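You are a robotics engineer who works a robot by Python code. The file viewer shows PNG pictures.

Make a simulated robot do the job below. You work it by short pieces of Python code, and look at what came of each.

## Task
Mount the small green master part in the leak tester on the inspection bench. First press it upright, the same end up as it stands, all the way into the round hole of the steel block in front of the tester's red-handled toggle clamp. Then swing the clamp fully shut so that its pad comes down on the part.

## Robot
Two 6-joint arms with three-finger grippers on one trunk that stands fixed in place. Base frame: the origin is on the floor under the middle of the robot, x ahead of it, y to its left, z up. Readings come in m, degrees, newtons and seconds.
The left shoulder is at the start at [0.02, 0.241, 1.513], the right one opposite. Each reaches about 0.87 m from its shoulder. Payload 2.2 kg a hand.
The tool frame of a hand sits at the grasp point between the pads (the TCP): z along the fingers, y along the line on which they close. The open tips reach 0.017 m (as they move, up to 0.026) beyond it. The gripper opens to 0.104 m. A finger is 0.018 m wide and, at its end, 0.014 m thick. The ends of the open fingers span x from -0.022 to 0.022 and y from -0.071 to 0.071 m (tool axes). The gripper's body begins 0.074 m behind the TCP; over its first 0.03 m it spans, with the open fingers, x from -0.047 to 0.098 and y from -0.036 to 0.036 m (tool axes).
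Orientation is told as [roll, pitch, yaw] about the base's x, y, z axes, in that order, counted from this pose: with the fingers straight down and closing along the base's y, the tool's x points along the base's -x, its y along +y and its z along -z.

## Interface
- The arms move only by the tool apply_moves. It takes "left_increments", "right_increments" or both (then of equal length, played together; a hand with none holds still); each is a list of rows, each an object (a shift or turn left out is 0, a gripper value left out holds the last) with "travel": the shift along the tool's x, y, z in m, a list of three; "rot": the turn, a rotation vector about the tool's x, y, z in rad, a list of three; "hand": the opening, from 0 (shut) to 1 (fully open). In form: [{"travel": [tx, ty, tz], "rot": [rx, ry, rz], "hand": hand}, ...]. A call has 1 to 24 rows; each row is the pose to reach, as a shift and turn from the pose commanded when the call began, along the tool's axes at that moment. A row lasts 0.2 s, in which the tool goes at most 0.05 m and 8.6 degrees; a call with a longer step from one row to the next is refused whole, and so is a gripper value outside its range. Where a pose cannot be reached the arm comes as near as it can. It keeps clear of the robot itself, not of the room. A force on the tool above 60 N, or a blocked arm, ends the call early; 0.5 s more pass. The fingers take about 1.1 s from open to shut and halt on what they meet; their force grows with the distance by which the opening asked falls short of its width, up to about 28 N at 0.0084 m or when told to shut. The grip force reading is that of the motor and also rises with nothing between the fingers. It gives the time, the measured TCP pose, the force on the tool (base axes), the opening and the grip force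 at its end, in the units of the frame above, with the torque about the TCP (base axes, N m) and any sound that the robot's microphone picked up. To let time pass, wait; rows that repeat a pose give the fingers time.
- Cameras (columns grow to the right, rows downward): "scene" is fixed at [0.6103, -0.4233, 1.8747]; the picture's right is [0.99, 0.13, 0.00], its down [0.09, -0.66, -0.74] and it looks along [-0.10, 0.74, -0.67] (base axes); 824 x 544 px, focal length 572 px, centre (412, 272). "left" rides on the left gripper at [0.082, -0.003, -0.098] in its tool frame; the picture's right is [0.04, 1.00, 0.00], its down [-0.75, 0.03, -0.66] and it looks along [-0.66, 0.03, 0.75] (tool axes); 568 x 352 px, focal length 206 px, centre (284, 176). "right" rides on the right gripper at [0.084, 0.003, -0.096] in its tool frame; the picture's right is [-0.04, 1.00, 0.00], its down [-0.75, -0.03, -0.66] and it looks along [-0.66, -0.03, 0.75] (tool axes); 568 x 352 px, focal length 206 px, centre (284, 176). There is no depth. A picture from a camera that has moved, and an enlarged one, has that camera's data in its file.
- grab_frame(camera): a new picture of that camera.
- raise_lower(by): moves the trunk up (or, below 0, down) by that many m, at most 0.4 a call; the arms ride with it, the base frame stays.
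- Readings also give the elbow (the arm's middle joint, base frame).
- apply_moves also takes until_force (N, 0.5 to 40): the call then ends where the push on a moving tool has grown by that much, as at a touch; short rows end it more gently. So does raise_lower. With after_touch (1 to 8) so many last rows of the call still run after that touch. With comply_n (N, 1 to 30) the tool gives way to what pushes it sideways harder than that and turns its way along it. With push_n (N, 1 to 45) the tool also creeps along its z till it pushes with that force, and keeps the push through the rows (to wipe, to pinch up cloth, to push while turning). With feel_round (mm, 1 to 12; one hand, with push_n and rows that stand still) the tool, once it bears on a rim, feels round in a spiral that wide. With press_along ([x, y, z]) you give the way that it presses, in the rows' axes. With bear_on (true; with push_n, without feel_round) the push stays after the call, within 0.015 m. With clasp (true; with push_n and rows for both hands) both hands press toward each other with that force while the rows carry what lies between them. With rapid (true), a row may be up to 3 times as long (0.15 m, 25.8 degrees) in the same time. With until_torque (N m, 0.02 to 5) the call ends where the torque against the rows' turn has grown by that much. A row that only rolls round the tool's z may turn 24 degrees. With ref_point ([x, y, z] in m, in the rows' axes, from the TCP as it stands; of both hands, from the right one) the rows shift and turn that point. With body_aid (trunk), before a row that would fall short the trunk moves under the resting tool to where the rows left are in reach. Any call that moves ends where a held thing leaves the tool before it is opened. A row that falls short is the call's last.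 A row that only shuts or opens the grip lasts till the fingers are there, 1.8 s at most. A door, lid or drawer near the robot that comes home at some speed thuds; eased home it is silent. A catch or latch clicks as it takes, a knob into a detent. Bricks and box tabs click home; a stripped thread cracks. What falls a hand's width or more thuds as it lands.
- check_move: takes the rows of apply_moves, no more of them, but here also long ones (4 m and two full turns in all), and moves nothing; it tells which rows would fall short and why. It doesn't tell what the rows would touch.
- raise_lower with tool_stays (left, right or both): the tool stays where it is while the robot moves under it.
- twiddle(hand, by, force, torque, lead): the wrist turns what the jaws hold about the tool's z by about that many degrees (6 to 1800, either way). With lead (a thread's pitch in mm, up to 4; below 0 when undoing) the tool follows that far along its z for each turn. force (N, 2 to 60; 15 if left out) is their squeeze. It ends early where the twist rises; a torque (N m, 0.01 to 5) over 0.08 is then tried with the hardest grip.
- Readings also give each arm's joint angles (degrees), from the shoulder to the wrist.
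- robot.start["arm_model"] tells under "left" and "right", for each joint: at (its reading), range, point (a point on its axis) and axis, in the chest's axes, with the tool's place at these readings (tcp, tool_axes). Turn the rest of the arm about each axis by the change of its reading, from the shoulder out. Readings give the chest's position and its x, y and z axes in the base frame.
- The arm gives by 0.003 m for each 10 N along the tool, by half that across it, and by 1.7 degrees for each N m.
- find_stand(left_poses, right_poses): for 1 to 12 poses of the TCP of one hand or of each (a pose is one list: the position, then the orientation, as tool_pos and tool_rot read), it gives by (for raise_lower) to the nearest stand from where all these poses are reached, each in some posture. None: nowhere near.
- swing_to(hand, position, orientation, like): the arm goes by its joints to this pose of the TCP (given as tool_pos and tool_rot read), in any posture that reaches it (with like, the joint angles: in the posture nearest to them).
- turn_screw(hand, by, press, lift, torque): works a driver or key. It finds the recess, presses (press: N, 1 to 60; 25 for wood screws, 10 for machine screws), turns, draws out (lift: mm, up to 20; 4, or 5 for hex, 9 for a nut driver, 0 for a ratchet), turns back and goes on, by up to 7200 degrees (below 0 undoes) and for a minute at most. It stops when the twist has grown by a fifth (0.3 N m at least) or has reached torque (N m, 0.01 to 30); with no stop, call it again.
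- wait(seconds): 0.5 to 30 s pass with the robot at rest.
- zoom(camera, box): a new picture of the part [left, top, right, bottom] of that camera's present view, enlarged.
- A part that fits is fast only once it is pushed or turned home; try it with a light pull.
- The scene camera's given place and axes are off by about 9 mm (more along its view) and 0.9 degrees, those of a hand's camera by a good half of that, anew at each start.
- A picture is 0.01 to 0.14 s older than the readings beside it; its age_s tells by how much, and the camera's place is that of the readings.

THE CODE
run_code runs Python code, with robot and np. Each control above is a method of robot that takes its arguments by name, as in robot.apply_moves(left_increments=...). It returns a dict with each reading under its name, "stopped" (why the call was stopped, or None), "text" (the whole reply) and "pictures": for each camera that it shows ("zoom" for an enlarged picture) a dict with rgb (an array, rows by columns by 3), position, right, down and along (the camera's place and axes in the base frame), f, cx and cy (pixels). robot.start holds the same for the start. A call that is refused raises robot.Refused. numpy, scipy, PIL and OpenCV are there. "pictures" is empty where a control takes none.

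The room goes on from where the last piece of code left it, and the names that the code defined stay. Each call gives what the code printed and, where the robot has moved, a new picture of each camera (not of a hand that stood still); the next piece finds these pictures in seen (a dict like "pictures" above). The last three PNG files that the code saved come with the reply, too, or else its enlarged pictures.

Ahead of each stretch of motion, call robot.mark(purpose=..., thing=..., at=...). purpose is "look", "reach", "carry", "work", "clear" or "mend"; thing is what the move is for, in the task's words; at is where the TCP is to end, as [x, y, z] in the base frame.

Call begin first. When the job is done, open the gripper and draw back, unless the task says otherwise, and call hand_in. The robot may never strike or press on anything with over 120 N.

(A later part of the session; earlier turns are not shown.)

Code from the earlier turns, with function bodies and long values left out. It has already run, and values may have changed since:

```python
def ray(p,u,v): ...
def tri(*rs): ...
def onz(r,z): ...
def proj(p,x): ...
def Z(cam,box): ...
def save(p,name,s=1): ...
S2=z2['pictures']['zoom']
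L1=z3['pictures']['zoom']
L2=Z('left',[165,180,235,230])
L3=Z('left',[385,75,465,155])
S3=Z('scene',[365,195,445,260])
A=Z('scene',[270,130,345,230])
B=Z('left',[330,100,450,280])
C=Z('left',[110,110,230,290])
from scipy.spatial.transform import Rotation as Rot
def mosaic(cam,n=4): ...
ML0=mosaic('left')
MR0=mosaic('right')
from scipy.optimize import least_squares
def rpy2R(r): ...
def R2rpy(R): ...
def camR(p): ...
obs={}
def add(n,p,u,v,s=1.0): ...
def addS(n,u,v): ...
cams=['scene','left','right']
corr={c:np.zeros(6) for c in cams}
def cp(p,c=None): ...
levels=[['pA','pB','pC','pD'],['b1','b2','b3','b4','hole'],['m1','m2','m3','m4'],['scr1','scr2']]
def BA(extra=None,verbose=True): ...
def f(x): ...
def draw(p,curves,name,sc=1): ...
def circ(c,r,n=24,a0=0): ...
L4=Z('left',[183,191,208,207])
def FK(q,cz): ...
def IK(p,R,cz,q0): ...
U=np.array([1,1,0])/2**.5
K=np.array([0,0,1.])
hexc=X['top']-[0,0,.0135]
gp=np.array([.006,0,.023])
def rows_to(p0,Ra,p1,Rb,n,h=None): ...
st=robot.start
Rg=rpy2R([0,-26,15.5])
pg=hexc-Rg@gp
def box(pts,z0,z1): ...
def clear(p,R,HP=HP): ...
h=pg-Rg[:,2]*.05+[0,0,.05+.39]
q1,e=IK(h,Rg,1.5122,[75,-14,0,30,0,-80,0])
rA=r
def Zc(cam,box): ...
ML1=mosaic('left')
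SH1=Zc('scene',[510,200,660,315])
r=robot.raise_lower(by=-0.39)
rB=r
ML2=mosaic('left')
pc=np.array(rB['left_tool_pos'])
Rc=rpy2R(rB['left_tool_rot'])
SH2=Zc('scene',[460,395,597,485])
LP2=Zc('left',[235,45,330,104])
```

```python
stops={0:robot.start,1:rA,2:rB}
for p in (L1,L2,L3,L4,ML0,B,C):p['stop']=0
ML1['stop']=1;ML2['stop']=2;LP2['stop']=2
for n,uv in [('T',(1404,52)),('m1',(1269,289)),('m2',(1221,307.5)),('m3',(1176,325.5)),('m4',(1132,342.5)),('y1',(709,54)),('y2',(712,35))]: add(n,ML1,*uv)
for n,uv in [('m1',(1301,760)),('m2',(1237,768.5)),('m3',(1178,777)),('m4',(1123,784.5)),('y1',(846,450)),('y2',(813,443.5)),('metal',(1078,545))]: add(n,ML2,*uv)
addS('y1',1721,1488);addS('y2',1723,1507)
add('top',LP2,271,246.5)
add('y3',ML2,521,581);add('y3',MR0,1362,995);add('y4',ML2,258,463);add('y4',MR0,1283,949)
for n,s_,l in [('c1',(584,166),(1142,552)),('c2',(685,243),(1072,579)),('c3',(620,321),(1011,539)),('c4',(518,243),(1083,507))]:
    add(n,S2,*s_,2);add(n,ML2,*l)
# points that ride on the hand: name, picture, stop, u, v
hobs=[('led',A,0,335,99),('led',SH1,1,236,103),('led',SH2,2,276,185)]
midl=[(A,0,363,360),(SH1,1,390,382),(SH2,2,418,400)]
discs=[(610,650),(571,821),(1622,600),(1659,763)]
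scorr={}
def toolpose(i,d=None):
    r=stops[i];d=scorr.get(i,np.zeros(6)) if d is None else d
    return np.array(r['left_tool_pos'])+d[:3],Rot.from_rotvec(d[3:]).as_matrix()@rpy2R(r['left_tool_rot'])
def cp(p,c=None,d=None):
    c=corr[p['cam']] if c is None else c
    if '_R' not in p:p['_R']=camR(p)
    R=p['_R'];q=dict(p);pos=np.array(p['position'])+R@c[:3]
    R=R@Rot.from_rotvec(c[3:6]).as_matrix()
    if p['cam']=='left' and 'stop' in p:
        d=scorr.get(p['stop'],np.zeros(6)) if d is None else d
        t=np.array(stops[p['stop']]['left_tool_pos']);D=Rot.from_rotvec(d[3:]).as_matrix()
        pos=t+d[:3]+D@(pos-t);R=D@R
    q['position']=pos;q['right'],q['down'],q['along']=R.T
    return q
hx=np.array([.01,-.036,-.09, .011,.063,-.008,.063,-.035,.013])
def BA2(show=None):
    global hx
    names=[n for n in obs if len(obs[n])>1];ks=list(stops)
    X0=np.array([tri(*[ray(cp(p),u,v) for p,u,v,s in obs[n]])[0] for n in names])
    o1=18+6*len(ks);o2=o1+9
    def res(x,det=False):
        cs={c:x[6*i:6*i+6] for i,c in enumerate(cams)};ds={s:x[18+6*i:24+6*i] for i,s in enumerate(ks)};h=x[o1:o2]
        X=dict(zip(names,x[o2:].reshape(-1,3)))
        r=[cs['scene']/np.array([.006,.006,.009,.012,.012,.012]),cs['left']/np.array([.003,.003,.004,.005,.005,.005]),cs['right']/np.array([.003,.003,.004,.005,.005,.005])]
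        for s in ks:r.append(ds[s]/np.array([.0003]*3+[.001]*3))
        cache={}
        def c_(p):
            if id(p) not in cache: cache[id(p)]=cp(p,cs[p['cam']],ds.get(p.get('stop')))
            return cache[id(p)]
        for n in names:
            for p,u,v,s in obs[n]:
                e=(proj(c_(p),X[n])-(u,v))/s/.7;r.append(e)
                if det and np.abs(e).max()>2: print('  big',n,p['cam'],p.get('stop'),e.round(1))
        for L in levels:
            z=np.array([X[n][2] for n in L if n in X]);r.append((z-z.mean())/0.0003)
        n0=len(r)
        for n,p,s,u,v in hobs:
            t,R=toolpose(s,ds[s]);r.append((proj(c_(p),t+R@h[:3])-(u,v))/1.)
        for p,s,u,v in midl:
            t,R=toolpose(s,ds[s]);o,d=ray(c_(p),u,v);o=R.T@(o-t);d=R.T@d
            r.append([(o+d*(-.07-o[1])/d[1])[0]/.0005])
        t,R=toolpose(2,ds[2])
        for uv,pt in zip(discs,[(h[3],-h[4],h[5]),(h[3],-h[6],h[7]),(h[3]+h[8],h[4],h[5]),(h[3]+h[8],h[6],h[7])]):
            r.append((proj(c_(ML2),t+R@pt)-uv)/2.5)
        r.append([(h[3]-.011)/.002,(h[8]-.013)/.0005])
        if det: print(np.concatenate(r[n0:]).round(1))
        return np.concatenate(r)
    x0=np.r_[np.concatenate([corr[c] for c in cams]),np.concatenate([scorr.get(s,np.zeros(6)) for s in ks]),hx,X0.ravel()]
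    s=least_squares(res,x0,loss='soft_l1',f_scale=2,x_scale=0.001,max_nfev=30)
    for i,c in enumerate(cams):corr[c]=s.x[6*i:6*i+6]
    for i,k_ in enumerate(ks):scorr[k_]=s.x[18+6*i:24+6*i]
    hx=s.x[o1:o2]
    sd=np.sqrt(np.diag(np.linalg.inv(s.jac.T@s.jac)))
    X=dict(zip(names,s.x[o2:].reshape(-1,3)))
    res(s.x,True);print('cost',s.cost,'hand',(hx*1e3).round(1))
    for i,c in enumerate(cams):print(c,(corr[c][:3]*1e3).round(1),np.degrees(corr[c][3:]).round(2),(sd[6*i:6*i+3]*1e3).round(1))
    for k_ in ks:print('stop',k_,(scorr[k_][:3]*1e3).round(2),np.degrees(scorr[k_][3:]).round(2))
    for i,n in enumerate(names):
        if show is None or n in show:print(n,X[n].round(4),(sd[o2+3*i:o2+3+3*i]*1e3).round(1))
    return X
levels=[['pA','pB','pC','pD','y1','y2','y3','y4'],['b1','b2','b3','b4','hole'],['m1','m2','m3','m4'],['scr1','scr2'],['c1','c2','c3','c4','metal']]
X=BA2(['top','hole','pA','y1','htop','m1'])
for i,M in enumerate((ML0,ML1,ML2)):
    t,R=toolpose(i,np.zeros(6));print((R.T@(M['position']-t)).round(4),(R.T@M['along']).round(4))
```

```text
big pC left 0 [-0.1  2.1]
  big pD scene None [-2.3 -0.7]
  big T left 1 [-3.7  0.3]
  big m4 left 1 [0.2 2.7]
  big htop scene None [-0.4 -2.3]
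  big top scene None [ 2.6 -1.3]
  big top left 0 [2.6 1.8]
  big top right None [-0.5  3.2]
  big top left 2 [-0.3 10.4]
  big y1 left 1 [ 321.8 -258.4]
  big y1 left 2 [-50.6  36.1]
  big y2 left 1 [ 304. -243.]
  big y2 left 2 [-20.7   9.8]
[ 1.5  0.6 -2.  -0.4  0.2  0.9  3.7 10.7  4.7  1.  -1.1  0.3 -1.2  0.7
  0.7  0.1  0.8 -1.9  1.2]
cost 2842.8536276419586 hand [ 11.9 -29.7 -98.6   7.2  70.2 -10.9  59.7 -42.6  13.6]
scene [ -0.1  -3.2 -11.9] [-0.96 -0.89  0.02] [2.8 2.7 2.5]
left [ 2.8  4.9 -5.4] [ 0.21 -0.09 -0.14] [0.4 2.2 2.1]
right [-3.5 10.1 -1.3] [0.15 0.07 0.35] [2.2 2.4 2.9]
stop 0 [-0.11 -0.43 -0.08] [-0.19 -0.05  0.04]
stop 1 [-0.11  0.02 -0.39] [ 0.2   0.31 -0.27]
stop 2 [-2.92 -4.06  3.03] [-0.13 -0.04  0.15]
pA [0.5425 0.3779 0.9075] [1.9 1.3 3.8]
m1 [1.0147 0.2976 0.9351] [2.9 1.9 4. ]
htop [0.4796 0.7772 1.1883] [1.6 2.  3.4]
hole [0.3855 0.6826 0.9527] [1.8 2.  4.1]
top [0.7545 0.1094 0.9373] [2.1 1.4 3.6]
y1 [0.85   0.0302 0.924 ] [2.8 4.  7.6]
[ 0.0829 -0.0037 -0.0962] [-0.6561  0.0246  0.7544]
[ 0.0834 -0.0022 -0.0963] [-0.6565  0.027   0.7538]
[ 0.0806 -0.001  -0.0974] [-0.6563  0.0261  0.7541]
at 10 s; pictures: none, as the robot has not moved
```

```python
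obs['y1']=[o for o in obs['y1'] if o[0] is not ML1];obs['y2']=[o for o in obs['y2'] if o[0] is not ML1]
add('y3',ML1,709,54)
stoppic={0:ML0,1:ML1,2:ML2}
Rtc=Rot.from_matrix([rpy2R(stops[i]['left_tool_rot']).T@camR(stoppic[i]) for i in range(3)]).mean().as_matrix()
ptc=np.array([.082,-.003,-.098])
def toolpose(i,d=None):   # tool pose as the picture data give it
    p=stoppic[i];d=scorr.get(i,np.zeros(6)) if d is None else d
    R=camR(p)@Rtc.T;t=p['position']-R@ptc
    return t+d[:3],Rot.from_rotvec(d[3:]).as_matrix()@R
scorr={};corr={c:np.zeros(6) for c in cams}
X=BA2(['top','hole','pA','y1','htop','m1'])
for i in range(3):
    t,R=toolpose(i,np.zeros(6));print('reading - camera-derived',((stops[i]['left_tool_pos']-t)*1e3).round(1),(stops[i]['left_tool_rot']-R2rpy(R)).round(2))
print(seen['left']['position'],ML2['position'],LP2['position'])
```

```text
big scr2 scene None [-0.   2.2]
  big T scene None [-2.4  1. ]
  big cloth scene None [10.9 -4. ]
  big cloth right None [ -3.3 -19.7]
[ 0.3  0.2 -0.2 -0.3 -0.1  0.3 -1.6  5.   0.1 -0.1 -0.4  0.1 -0.  -0.1
  0.3  0.1 -0.1 -0.8  0.3]
cost 124.14893271755355 hand [   9.1  -34.3 -104.3    9.4   64.2  -19.    54.7  -47.8   13.1]
scene [ -5.    2.6 -14.2] [-0.47 -0.4  -0.64] [1.8 2.3 1.3]
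left [ 3.2  7.8 -1.6] [-0.09  0.56 -0.19] [0.2 1.7 1.5]
right [-3.5 15.4 -0.1] [0.12 0.3  0.06] [1.5 1.6 2.4]
stop 0 [ 0.09  0.1  -0.05] [0.04 0.05 0.01]
stop 1 [-0.07  0.01  0.01] [ 0.04 -0.13  0.04]
stop 2 [-0.1  -0.13  0.01] [-0.07  0.03 -0.05]
pA [0.5505 0.3875 0.9043] [0.9 0.8 2.3]
m1 [1.0267 0.3106 0.9334] [1.4 1.1 2.2]
htop [0.4824 0.7826 1.1931] [0.9 1.4 2.2]
hole [0.3906 0.6917 0.9537] [0.9 1.1 2.3]
top [0.7626 0.1178 0.9336] [1.1 0.5 2.3]
y1 [0.8647 0.0475 0.9043] [1.3 0.6 2.3]
reading - camera-derived [0.9 0.9 1.8] [ 0.02 -0.02  0.09]
reading - camera-derived [ 0.7 -0.8  2.1] [ 0.    0.02 -0.07]
reading - camera-derived [-0.9 -2.3 -0.1] [ 0.02  0.   -0.03]
[0.6135 0.073  1.0887] [0.6135 0.073  1.0887] [0.6135 0.073  1.0887]
at 10 s; pictures: none, as the robot has not moved
```

```python
intr={c:np.zeros(2) for c in cams}
def BA3(show=None,sf=1e-6,sk=1e-6,drop=(),hand=True,commit=False,ss=(.0003,.001)):
    global hx
    names=[n for n in obs if len(obs[n])>1 and n not in drop];ks=list(stops)
    X0=np.array([tri(*[ray(cp(p),u,v) for p,u,v,s in obs[n]])[0] for n in names])
    o1=24+6*len(ks);o2=o1+9
    grp={}
    for i,n in enumerate(names):
        for p,u,v,s in obs[n]: grp.setdefault(id(p),[p,[]])[1].append((i,u,v,s))
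    grp=[(p,np.array(a)) for p,a in grp.values()]
    def res(x,det=False):
        cs={c:x[8*i:8*i+8] for i,c in enumerate(cams)};ds={s:x[24+6*i:30+6*i] for i,s in enumerate(ks)};h=x[o1:o2]
        XX=x[o2:].reshape(-1,3);X=dict(zip(names,XX))
        r=[cs['scene']/np.array([.006,.006,.009,.012,.012,.012,sf,sk]),cs['left']/np.array([.003,.003,.004,.005,.005,.005,sf,sk]),cs['right']/np.array([.003,.003,.004,.005,.005,.005,sf,sk])]
        for s in ks:r.append(ds[s]/np.array([ss[0]]*3+[ss[1]]*3))
        cache={}
        def c_(p):
            if id(p) not in cache: cache[id(p)]=cp(p,cs[p['cam']],ds.get(p.get('stop')))
            return cache[id(p)]
        def pj(p,P):
            q=c_(p);w=(np.atleast_2d(P)-q['position'])@np.array([q['right'],q['down'],q['along']]).T
            w=w[:,:2]/w[:,2:];c=cs[p['cam']]
            return w*(1+c[6]+c[7]*(w**2).sum(1,keepdims=True))*q['f']+[q['cx'],q['cy']]
        for p,a in grp:
            e=(pj(p,XX[a[:,0].astype(int)])-a[:,1:3])/a[:,3:]/.7;r.append(e.ravel())
            if det:
                for i,ee in zip(a[:,0],e):
                    if np.abs(ee).max()>2: print('  big',names[int(i)],p['cam'],p.get('stop'),ee.round(1))
        for L in levels:
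            z=np.array([X[n][2] for n in L if n in X]);r.append((z-z.mean())/0.0002)
            if det and np.ptp(z)>.001:print(' level',L[0],((z-z.mean())*1e3).round(1))
        n0=len(r);w=1 if hand else 1e-3
        for n,p,s,u,v in hobs:
            t,R=toolpose(s,ds[s]);r.append((pj(p,t+R@h[:3])[0]-(u,v))*w)
        for p,s,u,v in midl:
            t,R=toolpose(s,ds[s]);o,d=ray(c_(p),u,v);o=R.T@(o-t);d=R.T@d
            pt=o+d*(-.066-o[1])/d[1];pt[0]=0;r.append((pj(p,t+R@pt)[0][:1]-u)/3*w)
        t,R=toolpose(2,ds[2])
        for uv,pt in zip(discs,[(h[3],-h[4],h[5]),(h[3],-h[6],h[7]),(h[3]+h[8],h[4],h[5]),(h[3]+h[8],h[6],h[7])]):
            r.append((pj(ML2,t+R@pt)[0]-uv)/2.5*w)
        r.append([(h[3]-.011)/.002,(h[8]-.013)/.0005])
        if det and hand: print(np.concatenate(r[n0:]).round(1))
        return np.concatenate(r)
    x0=np.r_[np.concatenate([np.r_[corr[c],0,0] for c in cams]),np.concatenate([scorr.get(s,np.zeros(6)) for s in ks]),hx,X0.ravel()]
    s=least_squares(res,x0,x_scale='jac',max_nfev=40)
    if commit:
        for i,c in enumerate(cams):corr[c]=s.x[8*i:8*i+6];intr[c]=s.x[8*i+6:8*i+8]
        for i,k_ in enumerate(ks):scorr[k_]=s.x[24+6*i:30+6*i]
        hx=s.x[o1:o2]
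    sd=np.sqrt(np.diag(np.linalg.inv(s.jac.T@s.jac)))
    X=dict(zip(names,s.x[o2:].reshape(-1,3)))
    res(s.x,True);print('cost',s.cost,'hand',(s.x[o1:o2]*1e3).round(1))
    for i,c in enumerate(cams):x=s.x[8*i:8*i+8];print(c,(x[:3]*1e3).round(1),np.degrees(x[3:6]).round(2),x[6:].round(4),(sd[8*i:8*i+3]*1e3).round(1),sd[8*i+6:8*i+8].round(4))
    for i,k_ in enumerate(ks):x=s.x[24+6*i:30+6*i];print('stop',k_,(x[:3]*1e3).round(2),np.degrees(x[3:]).round(2))
    for i,n in enumerate(names):
        if show is None or n in show:print(n,X[n].round(4),(sd[o2+3*i:o2+3+3*i]*1e3).round(1))
    print();return X
sh=['top','hole','pA']
BA3(sh);BA3(sh,hand=False);BA3(sh,sf=.02,sk=.03);_=BA3(sh,sf=.02,sk=.03,hand=False)
```

```text
[-0.5 -0.2 -0.3  0.3  0.8 -0.3 -0.7  0.6  0.5 -0.1 -0.1  0.1  0.2 -0.1
  0.1  0.1 -0.2 -0.  -0.1]
cost 35.80016613396721 hand [   7.4  -34.8 -105.    10.9   63.1  -16.2   53.9  -44.5   13. ]
scene [ -1.   -2.  -13.4] [-0.76 -0.58 -0.55] [-0.  0.] [1.5 2.  1.1] [0. 0.]
left [3.3 4.4 1.2] [-0.25  0.54 -0.15] [-0.  0.] [0.2 1.4 1.3] [0. 0.]
right [-0.4  9.5  7.8] [-0.24  0.44  0.42] [ 0. -0.] [1.2 1.3 2. ] [0. 0.]
stop 0 [ 0.07  0.13 -0.22] [0.01 0.03 0.05]
stop 1 [0.06 0.09 0.14] [ 0.01 -0.    0.02]
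stop 2 [-0.23 -0.21  0.04] [ 0.02 -0.03 -0.05]
pA [0.5506 0.3875 0.9014] [0.9 0.7 1.9]
hole [0.3905 0.6903 0.9515] [0.9 1.  2. ]
top [0.7633 0.1182 0.9309] [1.  0.5 1.9]

  big y2 scene None [ 0.7 -2. ]
cost 30.37047218122512 hand [  10.3  -34.1 -104.1   11.    67.2   -9.5   57.3  -39.6   13. ]
scene [ -2.1  -1.7 -12.5] [-0.8  -0.68 -0.41] [-0.  0.] [2.8 2.7 2.5] [0. 0.]
left [ 4.   0.7 -0.4] [-0.17  0.49 -0.13] [0. 0.] [2.  2.  1.8] [0. 0.]
right [-0.3  6.3  7.2] [-0.11  0.38  0.42] [ 0. -0.] [2.1 1.9 2.1] [0. 0.]
stop 0 [ 0.01  0.14 -0.23] [-0.    0.04  0.04]
stop 1 [0.04 0.08 0.06] [ 0.02 -0.02  0.02]
stop 2 [-0.12 -0.21  0.14] [ 0.01 -0.01 -0.04]
pA [0.5468 0.3875 0.8987] [1.8 2.1 2.3]
hole [0.3868 0.6914 0.9485] [1.9 2.2 2.4]
top [0.7597 0.1176 0.9286] [1.8 2.1 2.2]

[-0.7 -0.2 -0.4  0.3  1.  -0.4 -0.2  1.  -0.4 -0.1 -0.2  0.1  0.2 -0.1
  0.2  0.1 -0.2 -0.  -0.1]
cost 33.13231539879552 hand [   7.7  -34.6 -105.7   10.9   63.7  -15.4   54.3  -43.9   13. ]
scene [-1.  -3.1 -8.4] [-0.8  -0.61 -0.49] [-0.0061  0.004 ] [1.6 2.1 3.3] [0.003  0.0054]
left [3.3 4.  1. ] [-0.24  0.53 -0.12] [-0.0012 -0.0002] [0.2 1.5 1.6] [0.0021 0.0023]
right [-0.2  8.4  6.7] [-0.31  0.46  0.42] [ 0.0046 -0.001 ] [2.  1.5 2.7] [0.0048 0.003 ]
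stop 0 [ 0.06  0.11 -0.17] [0.02 0.05 0.06]
stop 1 [0.09 0.08 0.12] [ 0.01 -0.02  0.  ]
stop 2 [-0.23 -0.18  0.01] [ 0.02 -0.03 -0.05]
pA [0.5499 0.3875 0.9013] [0.9 0.7 2. ]
hole [0.3897 0.6904 0.9519] [1. 1. 2.]
top [0.7626 0.118  0.9309] [1.1 0.5 2. ]

cost 23.76981781821918 hand [  13.1  -32.9 -102.5   11.    70.5   -6.7   60.1  -38.3   13. ]
scene [-3.7 -2.   0.5] [-0.9  -0.7  -0.24] [-0.0142  0.0028] [3.  3.3 6.3] [0.0051 0.0068]
left [ 2.2 -0.4 -4.3] [-0.07  0.4  -0.08] [0.0034 0.003 ] [2.2 2.1 2.4] [0.0025 0.0026]
right [-0.6  3.7  4.6] [-0.22  0.25  0.43] [ 0.0071 -0.0014] [2.4 2.1 2.9] [0.0057 0.0032]
stop 0 [ 0.01  0.08 -0.06] [0.01 0.   0.05]
stop 1 [-0.01  0.05  0.01] [0.02 0.   0.01]
stop 2 [-0.04 -0.12  0.05] [-0.   -0.   -0.04]
pA [0.5447 0.3846 0.8983] [2.  2.4 2.3]
hole [0.3849 0.6891 0.9484] [2.  2.4 2.6]
top [0.7571 0.1147 0.9283] [2.1 2.4 2.3]
at 10 s; pictures: none, as the robot has not moved
```

```python
X=BA3(sh,commit=True)
def FKc(q,r):
    C=np.array(r['chest axes']).T;c=np.array(r['chest position'])
    a,b,pts=FK(q,0);off=np.array([0,.001,0])
    return c+C@(a+off),C@b,[c+C@(x+off) for x in pts]
def IKc(p,R,r):
    C=np.array(r['chest axes']);c=np.array(r['chest position'])
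    C=Rot.from_matrix(C).as_matrix()
    return IK(C@(p-c)-[0,.001,0],C@R,0,r['left_joint angles'])
print(FKc(rB['left_joint angles'],rB)[0],rB['left_tool_pos'],toolpose(2)[0])
hexc=X['top']-[0,0,.0135]
pc,Rc=toolpose(2)
for th in (19,20,21,22,23,24):
    R=rpy2R([0,-th,15.3]);p=hexc-R@gp
    print(th,p.round(4),IKc(p,R,rB)[0].round(0),IKc(p+[0,0,.03],R,rB)[0].round(0),robot.check_move(left_increments=rows_to(pc,Rc,p,R,5))['text'][:90])
lp=cp(LP2)
tp=[(222,178),(274,155),(325,181),(322,229),None,(223,226)];bt={0:(224,145),1:(275,122),2:(324,148)}
def f(x):
    a,r,h1,h2=x;o=[]
    for i,uv in enumerate(tp):
        an=a-i*np.pi/3
        if uv:o+=list(proj(lp,X['top']+[r*np.cos(an),r*np.sin(an),-h1])-uv)
        if i in bt:o+=list(proj(lp,X['top']+[r*np.cos(an),r*np.sin(an),-h2])-bt[i])
    return o
s=least_squares(f,[np.radians(255),.01,.01,.018],x_scale=[1,.01,.01,.01]);print(np.degrees(s.x[0]),s.x[1:],np.round(s.fun,1))
```

```text
[-0.5 -0.2 -0.3  0.3  0.8 -0.3 -0.7  0.6  0.5 -0.1 -0.1  0.1  0.2 -0.1
  0.1  0.1 -0.2 -0.  -0.1]
cost 35.80016613396721 hand [   7.4  -34.8 -105.    10.9   63.1  -16.2   53.9  -44.5   13. ]
scene [ -1.   -2.  -13.4] [-0.76 -0.58 -0.55] [-0.  0.] [1.5 2.  1.1] [0. 0.]
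left [3.3 4.4 1.2] [-0.25  0.54 -0.15] [-0.  0.] [0.2 1.4 1.3] [0. 0.]
right [-0.4  9.5  7.8] [-0.24  0.44  0.42] [ 0. -0.] [1.2 1.3 2. ] [0. 0.]
stop 0 [ 0.07  0.13 -0.22] [0.01 0.03 0.05]
stop 1 [0.06 0.09 0.14] [ 0.01 -0.    0.02]
stop 2 [-0.23 -0.21  0.04] [ 0.02 -0.03 -0.05]
pA [0.5506 0.3875 0.9014] [0.9 0.7 1.9]
hole [0.3905 0.6903 0.9515] [0.9 1.  2. ]
top [0.7633 0.1182 0.9309] [1.  0.5 1.9]

[0.72502454 0.10444851 1.03784636] [0.7242, 0.1044, 1.0363] [0.72490054 0.10650386 1.0363948 ]
19 [0.7616 0.1177 0.9411] [ 90. -12.   0.  16. -10. -83.  27.] [ 95. -12.   0.  11.  -9. -83.  27.] every row is in reach
20 [0.7612 0.1176 0.9411] [ 86. -13.   0.  23. -11. -86.  27.] [ 90. -13.   0.  21. -10. -87.  27.] every row is in reach
21 [0.7608 0.1175 0.9411] [ 84. -13.   0.  28. -12. -87.  26.] [ 87. -13.   0.  26. -12. -89.  26.] every row is in reach
22 [0.7604 0.1174 0.941 ] [ 82. -13.   0.  32. -13. -88.  26.] [ 85. -13.   0.  30. -13. -90.  26.] every row is in reach
23 [0.76   0.1173 0.941 ] [ 80. -14.   0.  35. -14. -88.  25.] [ 84. -13.   0.  33. -13. -91.  25.] every row is in reach
24 [0.7596 0.1172 0.9409] [ 79. -14.   0.  37. -15. -89.  25.] [ 82. -14.   0.  36. -14. -91.  25.] every row is in reach
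256.2829581066099 [0.00981771 0.00960887 0.01719487] [-0.2  0.  -0.4  0.1 -0.6 -0.5 -0.5 -0.8 -0.8  0.7  0.5  0.7 -0.7  0.1
  0.2 -0.4]
at 10 s; pictures: scene
```

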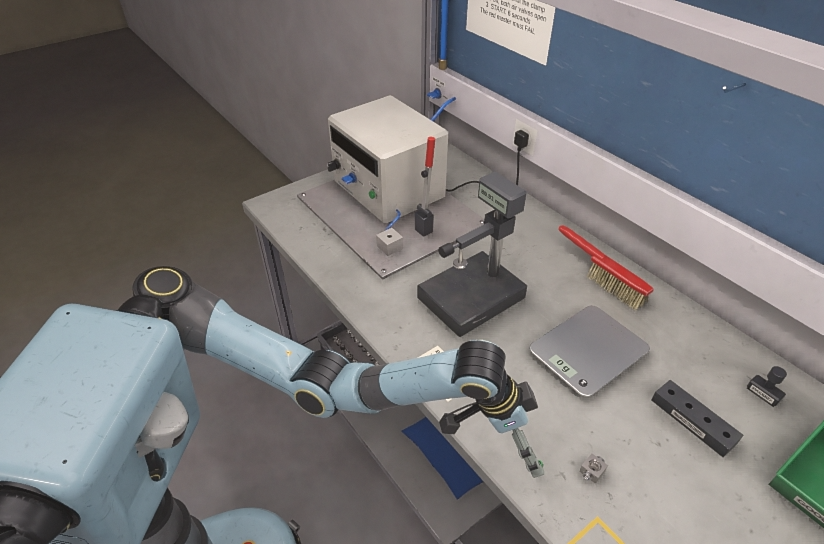

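```python
def L_(v):return [float(x) for x in v]
def ease(n):
    t=np.linspace(0,1,n+1)[1:];return .5*t+.5*(3*t**2-2*t**3)
def mkrows(p0,Ra,poses,hands=None):
    out=[]
    for i,(p,R) in enumerate(poses):
        d=dict(travel=L_(Ra.T@(p-p0)),rot=L_(Rot.from_matrix(Ra.T@R).as_rotvec()))
        if hands is not None and hands[i] is not None:d['hand']=float(hands[i])
        out.append(d)
    return out
def lerp(p0,Ra,p1,Rb,ts):
    rv=Rot.from_matrix(Ra.T@Rb).as_rotvec()
    return [(p0+(p1-p0)*t,Ra@Rot.from_rotvec(rv*t).as_matrix()) for t in ts]
def brief(r):
    print({k_:r[k_] for k_ in r if k_.startswith('left') or k_ in('time_s','stopped','chest position') or 'sound' in k_})
def newstop(r,box=[213,88,355,176]):
    i=max(stops)+1;stops[i]=r;p=Zc('left',box);p['stop']=i;stoppic[i]=p
    t,R=toolpose(i);print('stop',i,'tool',t.round(4),R2rpy(R).round(2));return i,p
Rg=rpy2R([0,-21,16]);pg=hexc-Rg@gp
pc,Rc=toolpose(2)
tgt=pg-Rg[:,2]*.025
ts=ease(6)
robot.mark(purpose='reach',thing='small green master part',at=L_(pg.round(4)))
r=robot.apply_moves(left_increments=mkrows(pc,Rc,lerp(pc,Rc,tgt,Rg,ts),1-.7*np.linspace(0,1,7)[1:]))
brief(r);print(tgt)
i3,LP3=newstop(r,[213,80,355,168])
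ML3=Zc('left',[142,80,426,256]);ML3['stop']=3
SH3=Zc('scene',[470,400,607,490])
```

```text
{'stopped': None, 'time_s': 11.2, 'left_tool_pos': [0.7517, 0.1141, 0.964], 'left_tool_rot': [-0.1, -21.2, 16.1], 'left_contact_force': [0.9, 0.8, -0.7], 'left_wrist_torque': [0.03, 0.03, 0.04], 'left_gripper_width': 0.0309, 'left_grip_force': 0.1, 'left_joint angles': [83.2, -13.8, 0.0, 33.6, -13.1, -92.3, 26.3], 'left_elbow': [0.3798, 0.159, 1.0751], "left joints allow a turn about the tool's z of": [190.0, -140.0], 'chest position': [0.0291, -0.0002, 1.1242]}
[0.75215234 0.11501329 0.96440786]
stop 3 tool [0.7516 0.1128 0.9632] [ -0.15 -21.04  16.16]
at 11 s; pictures: scene, left, 158_zoom.png, 159_zoom.png, 160_zoom.png
```

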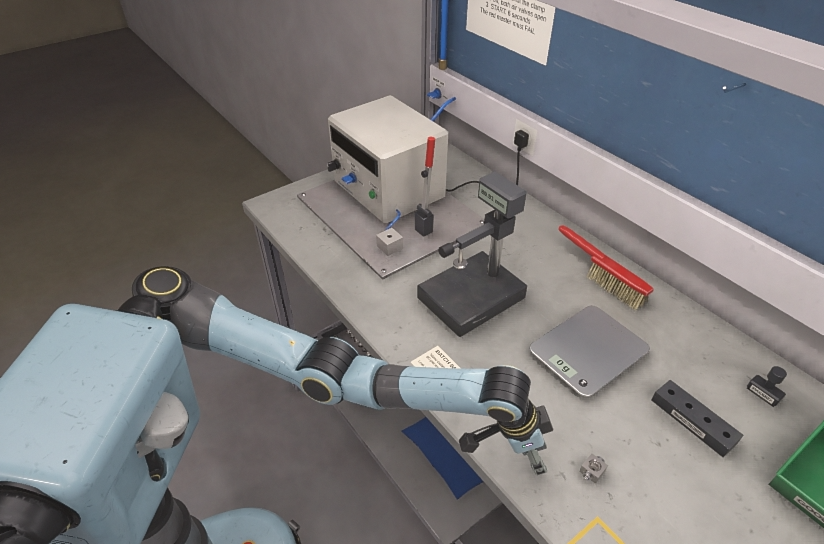

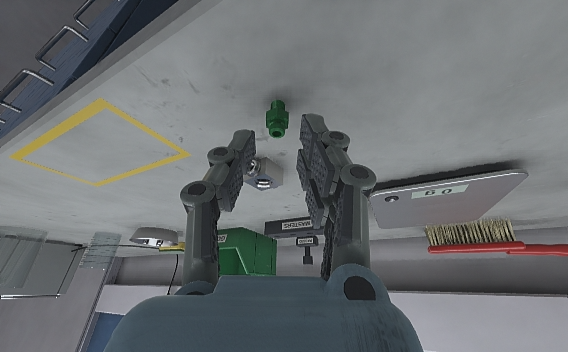

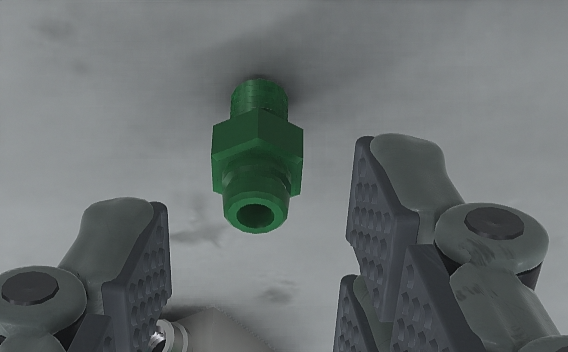

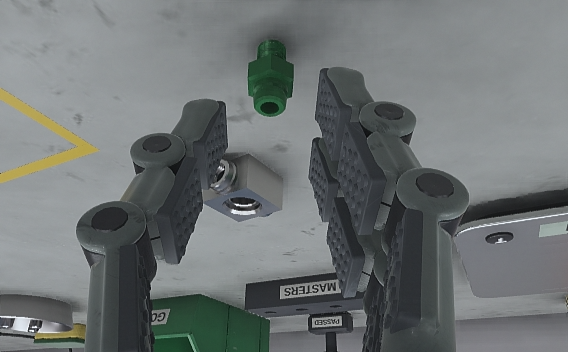

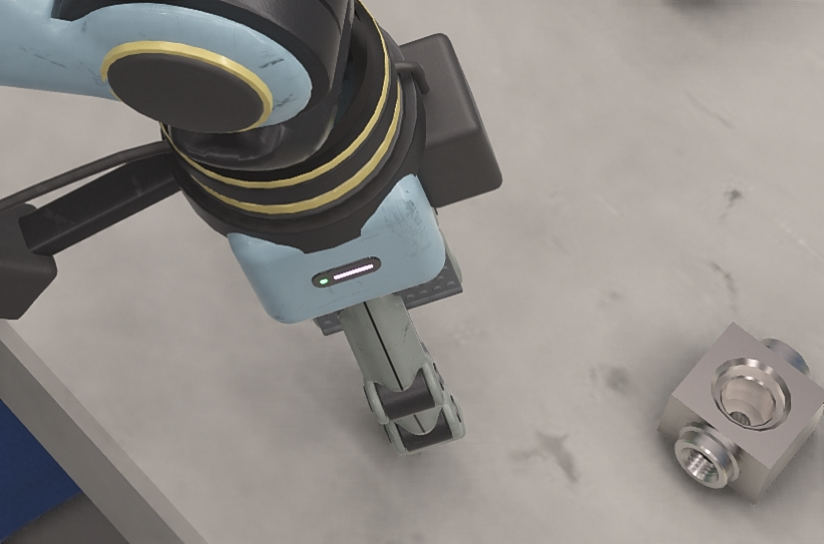

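```python
print('pred',proj(cp(LP3),X['top']))
add('top',LP3,255.5,215.5);add('T',ML3,499,238);add('c2',ML3,238,221);add('c1',ML3,280,209.5);add('y1',ML3,98,150)
hobs.append(('led',SH3,3,323.5,281.5))
X=BA3(sh,commit=True)
t,R=toolpose(3)
def intool(p,u,v,x):
    t,R=toolpose(p['stop']);o,d=ray(cp(p),u,v);o=R.T@(o-t);d=R.T@d
    return ((o+d*(x-o[0])/d[0])*1e3).round(1)
print('discs',intool(LP3,30,287,.0109),intool(LP3,494,222,.0239),intool(ML3,109,218,.0109),intool(ML3,434,184,.0239))
print('tips now',intool(LP3,162,202,.008),intool(LP3,362,137,.021),intool(LP3,345,276,-.005))
print('tips open',intool(ML2,724,536,.008),intool(ML2,1510,491,.021),intool(ML2,1458,630,-.005))
hexc=X['top']-[0,0,.0135]
print('hex in tool',(R.T@(hexc-t)*1e3).round(1))
def pads(t,R,w,zt):
    return [[t+R@np.array([x,y,z]) for x,z in((a,zt-.024),(a,zt),(b,zt),(b,zt-.024),(a,zt-.024))] for a,b,y in((-.009,.009,-w/2),(.004,.022,w/2),(-.022,-.004,w/2))]
P=Zc('left',[225,105,335,175]);P['stop']=3
draw(P,pads(t,R,.0309,.0255),'a.png',2)
```

```text
pred [268.3193642 222.3453592]
  big c1 left 3 [ 2.2 -0.2]
[-0.5 -0.2 -0.4  0.2  1.   0.1 -0.1 -0.4 -0.7  0.4  0.5  0.  -0.1 -0.1
  0.1  0.   0.1 -0.  -0.1  0.   0. ]
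cost 60.999745218257964 hand [   7.1  -35.1 -106.7   11.    62.7  -18.4   53.4  -46.6   13. ]
scene [ -1.9  -4.4 -14.9] [-0.86 -0.54 -0.42] [-0. -0.] [1.5 1.8 1.1] [0. 0.]
left [3.6 5.9 0.2] [-0.14  0.39 -0.2 ] [-0.  0.] [0.2 1.3 1.2] [0. 0.]
right [-1.4 10.4  4.6] [-0.16  0.25  0.4 ] [ 0. -0.] [1.2 1.3 1.9] [0. 0.]
stop 0 [ 0.12  0.08 -0.21] [0.02 0.03 0.02]
stop 1 [0.14 0.02 0.17] [-0.02 -0.01  0.01]
stop 2 [-0.42 -1.2  -0.14] [-0.03 -0.02 -0.09]
stop 3 [0.07 1.12 0.1 ] [0.06 0.   0.07]
pA [0.5502 0.386  0.9028] [0.8 0.7 1.8]
hole [0.3908 0.6896 0.9519] [0.8 0.9 1.8]
top [0.7626 0.1166 0.9321] [0.9 0.4 1.8]

discs [ 10.9 -31.2  -6.8] [23.9 31.2 -6.8] [ 10.9 -35.1 -36.3] [ 23.9  34.8 -36.3]
tips now [  8.  -16.3  23.7] [21.  16.4 23.9] [-5.  16.1 22.9]
tips open [  8.  -61.8  15.5] [21.  62.1 16.1] [-5.  61.6 15.2]
hex in tool [ 5.6 -0.4 45.7]
at 11 s; pictures: a.png
```

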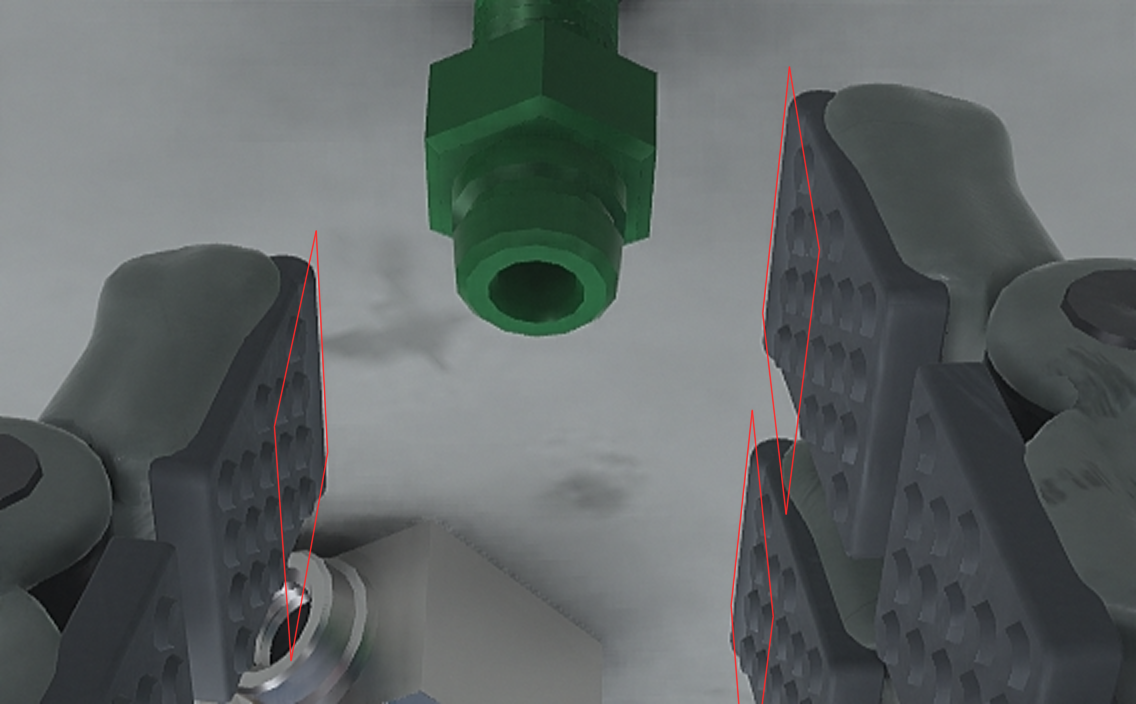

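```python
# follow the commanded pose from here on
cmd=[np.array(h)-[0,0,.39],rpy2R([0,-26,15.5])]
cmds={0:(np.array(st['left_tool_pos']),rpy2R([0,0,0])),1:(np.array(h),cmd[1]),2:tuple(cmd)}
def adv(row):
    cmd[0]=cmd[0]+cmd[1]@np.array(row.get('travel',[0,0,0]));cmd[1]=cmd[1]@Rot.from_rotvec(row.get('rot',[0,0,0])).as_matrix()
adv(mkrows(pc,Rc,[(tgt,Rg)])[0]);cmds[3]=tuple(cmd);print(cmd[0],R2rpy(cmd[1]),toolpose(3)[0])
d=np.array([-.0004,-.0004,.0217])
rows=[dict(travel=L_(d*t)) for t in ease(3)]
r=robot.apply_moves(left_increments=rows);adv(rows[-1]);brief(r);print(cmd[0])
i4,LP4=newstop(r,[225,100,335,170]);cmds[i4]=tuple(cmd)
t,R=toolpose(i4);draw(LP4,pads(t,R,.0309,.0245),'a.png',2)
```

```text
[0.75149201 0.11375728 0.96467141] [  0.09944265 -21.06800315  16.13470036] [0.75170672 0.11394558 0.96326279]
{'stopped': None, 'time_s': 12.3, 'left_tool_pos': [0.7598, 0.1174, 0.9433], 'left_tool_rot': [-0.1, -21.2, 16.1], 'left_contact_force': [0.9, 0.0, -0.2], 'left_wrist_torque': [-0.01, 0.03, 0.0], 'left_gripper_width': 0.0309, 'left_grip_force': 0.0, 'left_joint angles': [84.2, -13.2, 0.0, 28.0, -12.7, -87.6, 27.0], 'left_elbow': [0.3802, 0.1612, 1.0804], "left joints allow a turn about the tool's z of": [200.0, -140.0], 'chest position': [0.0289, -0.0003, 1.1242]}
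[0.75944486 0.11568078 0.94456513]
stop 4 tool [0.7586 0.1174 0.943 ] [ -0.   -20.97  16.18]
at 12 s; pictures: scene, left, a.png
```

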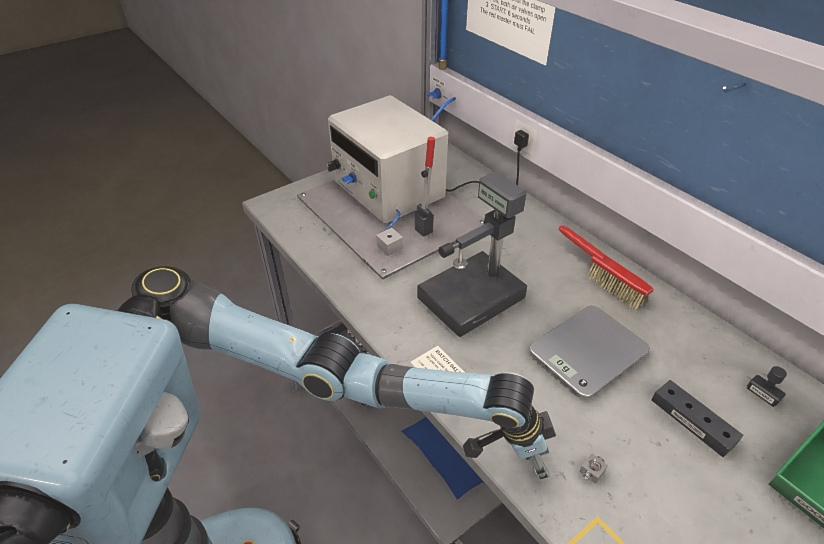

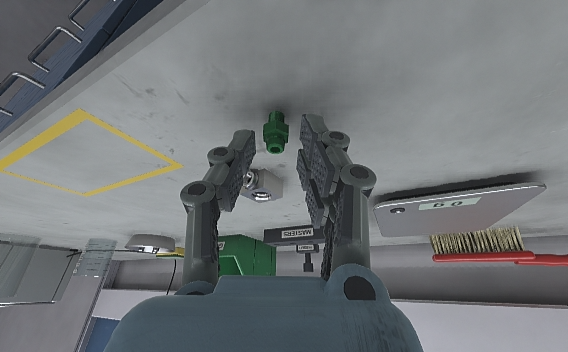

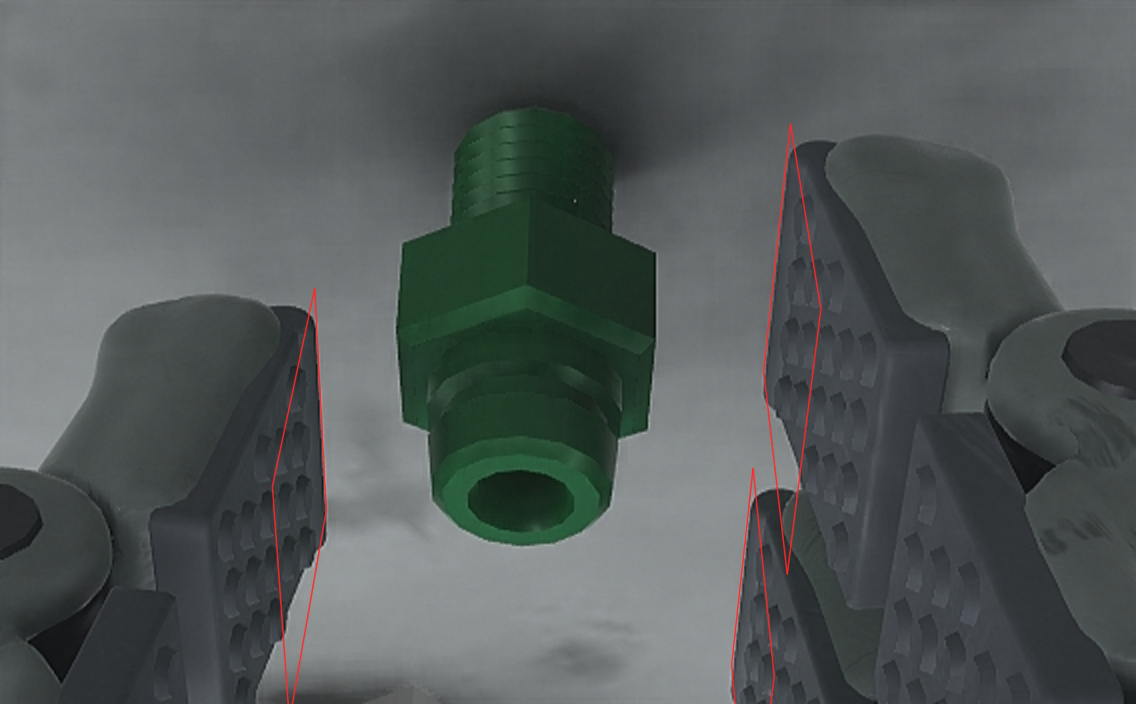

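```python
def camtool(p):
    q=dict(p);c=corr['left'];R=Rtc@Rot.from_rotvec(c[3:6]).as_matrix()
    q['position']=ptc+Rtc@c[:3];q['right'],q['down'],q['along']=R.T;return q
rh=.009815
def hp(a,z):return np.array([rh*np.cos(np.radians(a)),rh*np.sin(np.radians(a)),z])
# part frame: origin at the stem's foot, z up, x away from the camera
MP=dict(tl=hp(240,.0204),tn=hp(180,.0204),tr=hp(120,.0204),trf=hp(60,.0204),tlf=hp(300,.0204),bl=hp(240,.0128),bn=hp(180,.0128),br=hp(120,.0128),top=np.array([0,0,.03]))
def partpose(p,pts,th=21,sr=1.):
    q=camtool(p);Rn=rpy2R([0,-th,0]).T
    def f(x):
        R=Rn@Rot.from_rotvec(x[3:]).as_matrix()
        return np.r_[np.concatenate([proj(q,x[:3]+R@(MP[n]-[0,0,.0165]))-np.array(uv)/2 for n,uv in pts.items()]),x[3:]/sr*.5]
    s=least_squares(f,[.006,0,.024,0,0,0],x_scale='jac')
    print('hex centre in tool',(s.x[:3]*1e3).round(2),'rot',np.degrees(s.x[3:]).round(1),'res',s.fun[:-3].round(1))
    return s.x[:3],Rn@Rot.from_rotvec(s.x[3:]).as_matrix()
pts4=dict(tl=(397,326),tn=(527,284),tr=(657,336),trf=(648,430),tlf=(403,421),bl=(403,243),bn=(529,196),br=(656,254),top=(521,500))
partpose(LP4,pts4);a4=partpose(LP4,pts4,sr=.003)
```

```text
hex centre in tool [ 5.96 -1.01 24.46] rot [-0.  -0.7  0.2] res [-0.1  1.7 -0.  -0.3 -0.7  1.5 -0.6  0.6  0.3  0.7  0.4 -0.7  0.8 -0.9
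 -0.1 -1.4  0.1 -1.2]
hex centre in tool [ 6.   -1.01 24.46] rot [-0.  -0.1  0.1] res [-0.1  1.8  0.   0.1 -0.7  1.7 -0.6  0.2  0.2  0.3  0.3 -1.   0.8 -0.9
 -0.1 -1.5  0.1 -0.9]
at 12 s; pictures: none, as the robot has not moved
```

```python
d=[0,-.0009,.001]
rows=[dict(travel=d,hand=hh) for hh in (.26,.22,.185,.15,.11,0,0)]
r=robot.apply_moves(left_increments=rows);adv(rows[-1]);brief(r);print(cmd[0])
i5,LP5=newstop(r,[225,100,335,170]);cmds[i5]=tuple(cmd);save(LP5,'a.png',2)
```

```text
{'stopped': None, 'time_s': 14.1, 'left_tool_pos': [0.7601, 0.1147, 0.9435], 'left_tool_rot': [0.0, -21.0, 16.1], 'left_contact_force': [0.2, 0.4, 0.5], 'left_mean force': [0.11, -0.03, -0.06], 'left_wrist_torque': [-0.03, 0.03, 0.01], 'left_gripper_width': 0.0181, 'left_grip_force': 27.8, 'left_joint angles': [84.6, -13.3, 0.0, 27.0, -12.6, -87.1, 27.2], 'left_elbow': [0.3806, 0.1633, 1.0858], "left joints allow a turn about the tool's z of": [200.0, -140.0], 'chest position': [0.029, -0.0003, 1.1242]}
[0.76004034 0.11491795 0.94363052]
stop 5 tool [0.7594 0.1145 0.943 ] [  0.   -20.96  16.16]
at 14 s; pictures: scene, left, a.png
```

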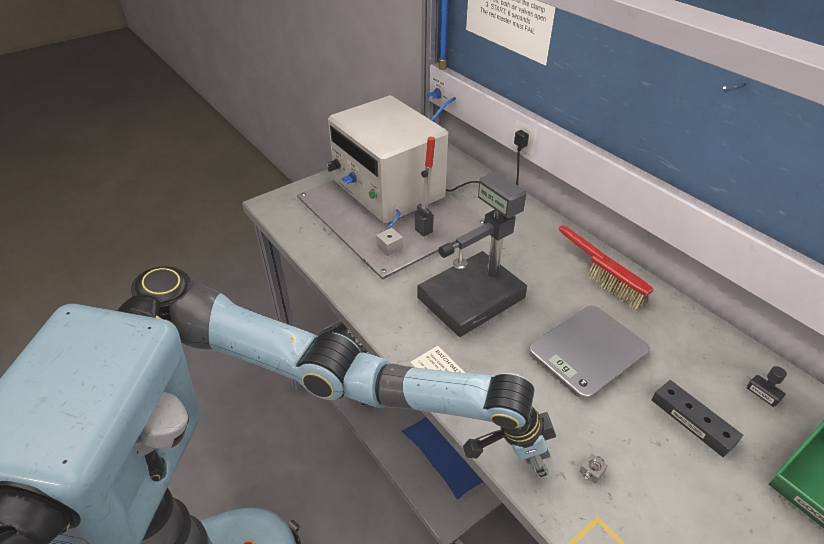

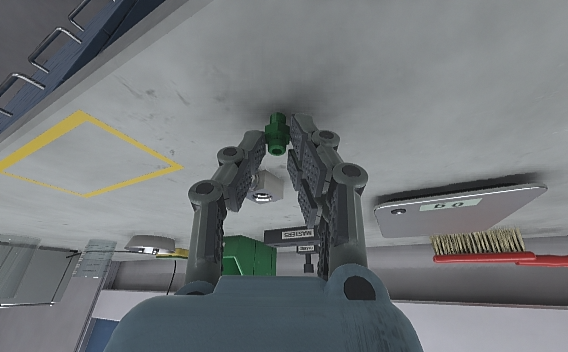

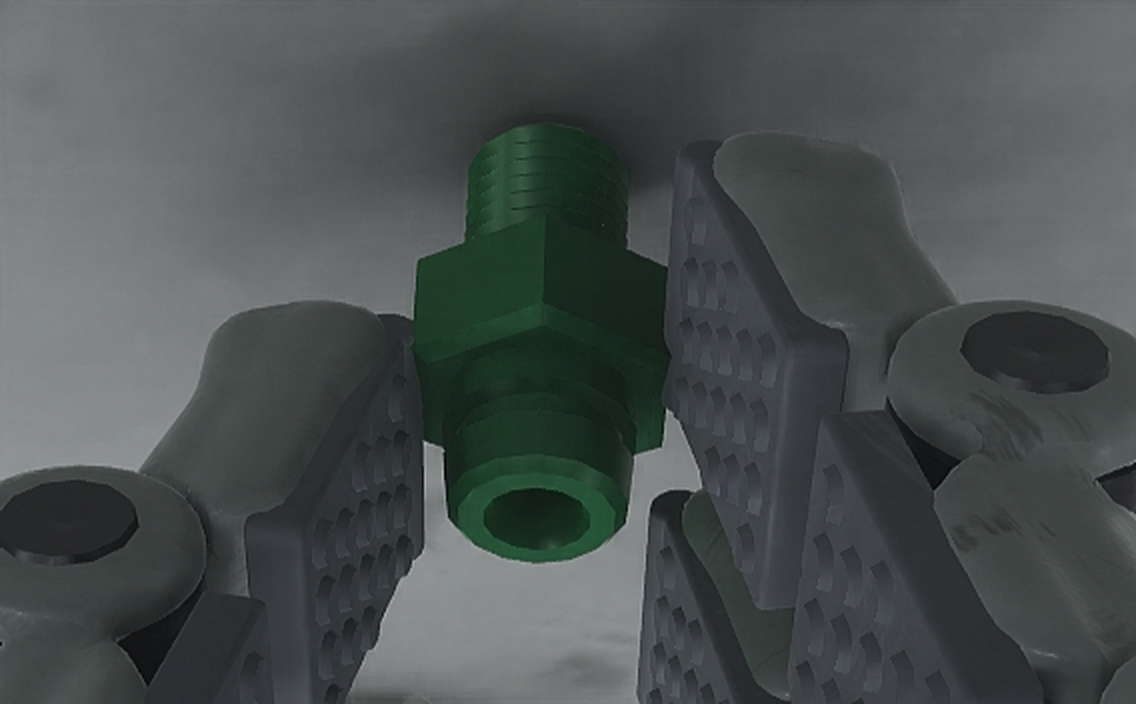

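```python
pts5=dict(tl=(413,345),tn=(544,303),tr=(672,355),trf=(663,447),tlf=(420,439),bl=(418,261),bn=(546,214),top=(537,518))
a5=partpose(LP5,pts5,sr=.01)
H=X['hole'];piv=H+.11*U+[0,0,.03]
print('pivot near end',tri(ray(cp(S3),614,160),ray(cp(L3),312,322)),'htop',X['htop'])
for cz in (1.46,1.49,1.52):
  for th,yaw in ((21,60),(21,45),(6,45),(0,45)):
    R=rpy2R([0,-th,yaw]);o=[]
    for dz in (.0045,.06):
      q,e=IK(H+[0,0,dz]-R@gp,R,cz,[30,50,0,80,40,-80,0]);o+=[q.round(0),round(e,1)]
    print('hole',cz,th,yaw,*o)
  for th in (12,16,20):
    q=[30,50,0,80,40,-80,0];o=[]
    for a in (96,70,55,45,35,20,0):
        R=rpy2R([0,-th,45]);p=piv+.18*(-U*np.cos(np.radians(a))+K*np.sin(np.radians(a)))-R@[0,0,.02]
        q,e=IK(p,R,cz,q);o.append((a,int(q[1]),int(q[3]),round(e)))
    print('clamp',cz,th,o)
```

```text
hex centre in tool [ 5.16  0.1  23.65] rot [-0.1 -0.3  0.4] res [-0.1  1.6 -0.4 -0.2 -0.2  0.9 -0.2  0.1 -0.4  0.2  0.6 -0.8  0.1 -0.8
  0.5 -0.9]
pivot near end (array([0.48472529, 0.75573374, 0.9828898 ]), [0.0003, 0.0003]) htop [0.48349278 0.78269608 1.18935785]
hole 1.46 21 60 [  3.  52.   0.  69.  37. -65.  48.] 0.0 [ -0.  59.   0.  77.  43. -70.  53.] 0.0
hole 1.46 21 45 [  0.  54.   0.  69.  45. -60.  32.] 0.0 [ -5.  63.   0.  77.  52. -63.  38.] 0.0
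hole 1.46 6 45 [ 19.  50.   0.  49.  45. -75.  15.] 0.0 [ 16.  55.   0.  59.  50. -82.  20.] 0.0
hole 1.46 0 45 [ 30.  47.   0.  35.  40. -79.   7.] 0.0 [ 25.  52.   0.  49.  46. -87.  14.] 0.0
clamp 1.46 12 [(96, 49, 10, 3), (70, 49, 2, 50), (55, 49, 2, 76), (45, 49, 2, 90), (35, 49, 2, 100), (20, 48, 2, 106), (0, 45, 2, 97)]
clamp 1.46 16 [(96, 51, 31, 0), (70, 66, 70, 0), (55, 79, 82, 0), (45, 89, 86, 4), (35, 89, 89, 8), (20, 89, 92, 3), (0, 67, 88, 0)]
clamp 1.46 20 [(96, 54, 42, 0), (70, 70, 75, 0), (55, 89, 85, 3), (45, 89, 88, 12), (35, 89, 91, 15), (20, 89, 94, 9), (0, 68, 90, 0)]
hole 1.49 21 60 [  6.  48.   0.  63.  34. -62.  45.] 0.0 [  2.  55.   0.  73.  40. -68.  50.] 0.0
hole 1.49 21 45 [  3.  50.   0.  63.  42. -57.  28.] 0.0 [ -2.  58.   0.  73.  48. -61.  35.] 0.0
hole 1.49 6 45 [ 22.  47.   0.  41.  42. -71.  11.] 0.0 [ 17.  52.   0.  54.  48. -78.  18.] 0.0
hole 1.49 0 45 [ 38.  44.   0.  20.  35. -71.   1.] 0.0 [ 27.  49.   0.  42.  43. -83.  11.] 0.0
clamp 1.49 12 [(96, 49, 10, 6), (70, 49, 2, 47), (55, 49, 2, 72), (45, 48, 2, 85), (35, 48, 2, 94), (20, 46, 2, 99), (0, 44, 2, 87)]
clamp 1.49 16 [(96, 50, 26, 0), (70, 64, 68, 0), (55, 73, 80, 0), (45, 79, 85, 0), (35, 81, 88, 0), (20, 74, 89, 0), (0, 60, 83, 0)]
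clamp 1.49 20 [(96, 52, 39, 0), (70, 67, 73, 0), (55, 79, 84, 0), (45, 89, 88, 2), (35, 89, 91, 3), (20, 77, 92, 0), (0, 61, 86, 0)]
hole 1.52 21 60 [  9.  45.   0.  56.  32. -58.  42.] 0.0 [  4.  51.   0.  68.  37. -65.  48.] 0.0
hole 1.52 21 45 [  6.  47.   0.  57.  40. -54.  24.] 0.0 [  0.  54.   0.  68.  45. -59.  31.] 0.0
hole 1.52 6 45 [ 28.  44.   0.  30.  39. -65.   6.] 0.0 [ 20.  49.   0.  48.  45. -75.  15.] 0.0
hole 1.52 0 45 [ 42.  42.   0.  11.  34. -63.  -2.] 8.8 [ 31.  47.   0.  34.  40. -78.   7.] 0.0
clamp 1.52 12 [(96, 48, 10, 10), (70, 48, 2, 43), (55, 48, 2, 67), (45, 48, 2, 80), (35, 47, 2, 87), (20, 45, 2, 90), (0, 42, 2, 77)]
clamp 1.52 16 [(96, 49, 16, 0), (70, 61, 66, 0), (55, 68, 77, 0), (45, 71, 82, 0), (35, 71, 85, 0), (20, 65, 85, 0), (0, 54, 78, 0)]
clamp 1.52 20 [(96, 51, 34, 0), (70, 64, 71, 0), (55, 71, 81, 0), (45, 75, 86, 0), (35, 74, 88, 0), (20, 67, 88, 0), (0, 54, 81, 0)]
at 14 s; pictures: none, as the robot has not moved
```

```python
from math import comb
def bez(P,t):
    n=len(P)-1;return sum(comb(n,i)*t**i*(1-t)**(n-i)*np.array(p) for i,p in enumerate(P))
def play(poses,hands=None,check=False,**kw):
    rows=mkrows(cmd[0],cmd[1],poses,hands)
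    if check:
        return robot.check_move(left_increments=rows)['text']
    r=robot.apply_moves(left_increments=rows,**kw)
    if r['stopped'] is None: adv(rows[-1])
    else: print('STOPPED',r['text'])
    brief(r);return r
p0=cmd[0].copy();p1=np.array([.645,.215,1.005]);R1=rpy2R([0,-21,24])
ts=ease(9)
poses=[(bez([p0,p0+[-.005,0,.05],p1+[.04,-.04,0],p1],t),R) for t,(_,R) in zip(ts,lerp(p0,cmd[1],p1,R1,ts**2))]
ck=play(poses,check=True);print(ck,IK(p1,R1,1.5,[60,-5,0,50,0,-80,20]))
Rh=rpy2R([0,-21,45]);gp=a5[0].copy()
if ck.startswith('every'):
    robot.mark(purpose='carry',thing='small green master part',at=L_((H+[0,0,.008]-Rh@gp).round(4)))
    r=play(poses)
    if r['stopped'] is None and r['left_gripper_width']>.015:
        r=robot.raise_lower(by=.376,tool_stays='left');print(r['text'])
    i6,LP6=newstop(r,[225,100,335,170]);cmds[i6]=tuple(cmd);save(LP6,'a.png',2)
```

```text
left hand would fall short: row 7, 8, 9 (row 7: joint 5 at its end (1 is at the shoulder); short by 0.014 m and 1.0 degrees; the last pose is in reach with the trunk moved by 0.1 m; with body_aid the robot looks for a place from which the rows are in reach) (array([ 40.16941729,  -5.46034167,   0.        ,  45.01746817,
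       -14.65821874, -66.94130956,  30.42597918]), np.float64(2.86007498851779e-13))
at 14 s; pictures: scene
```

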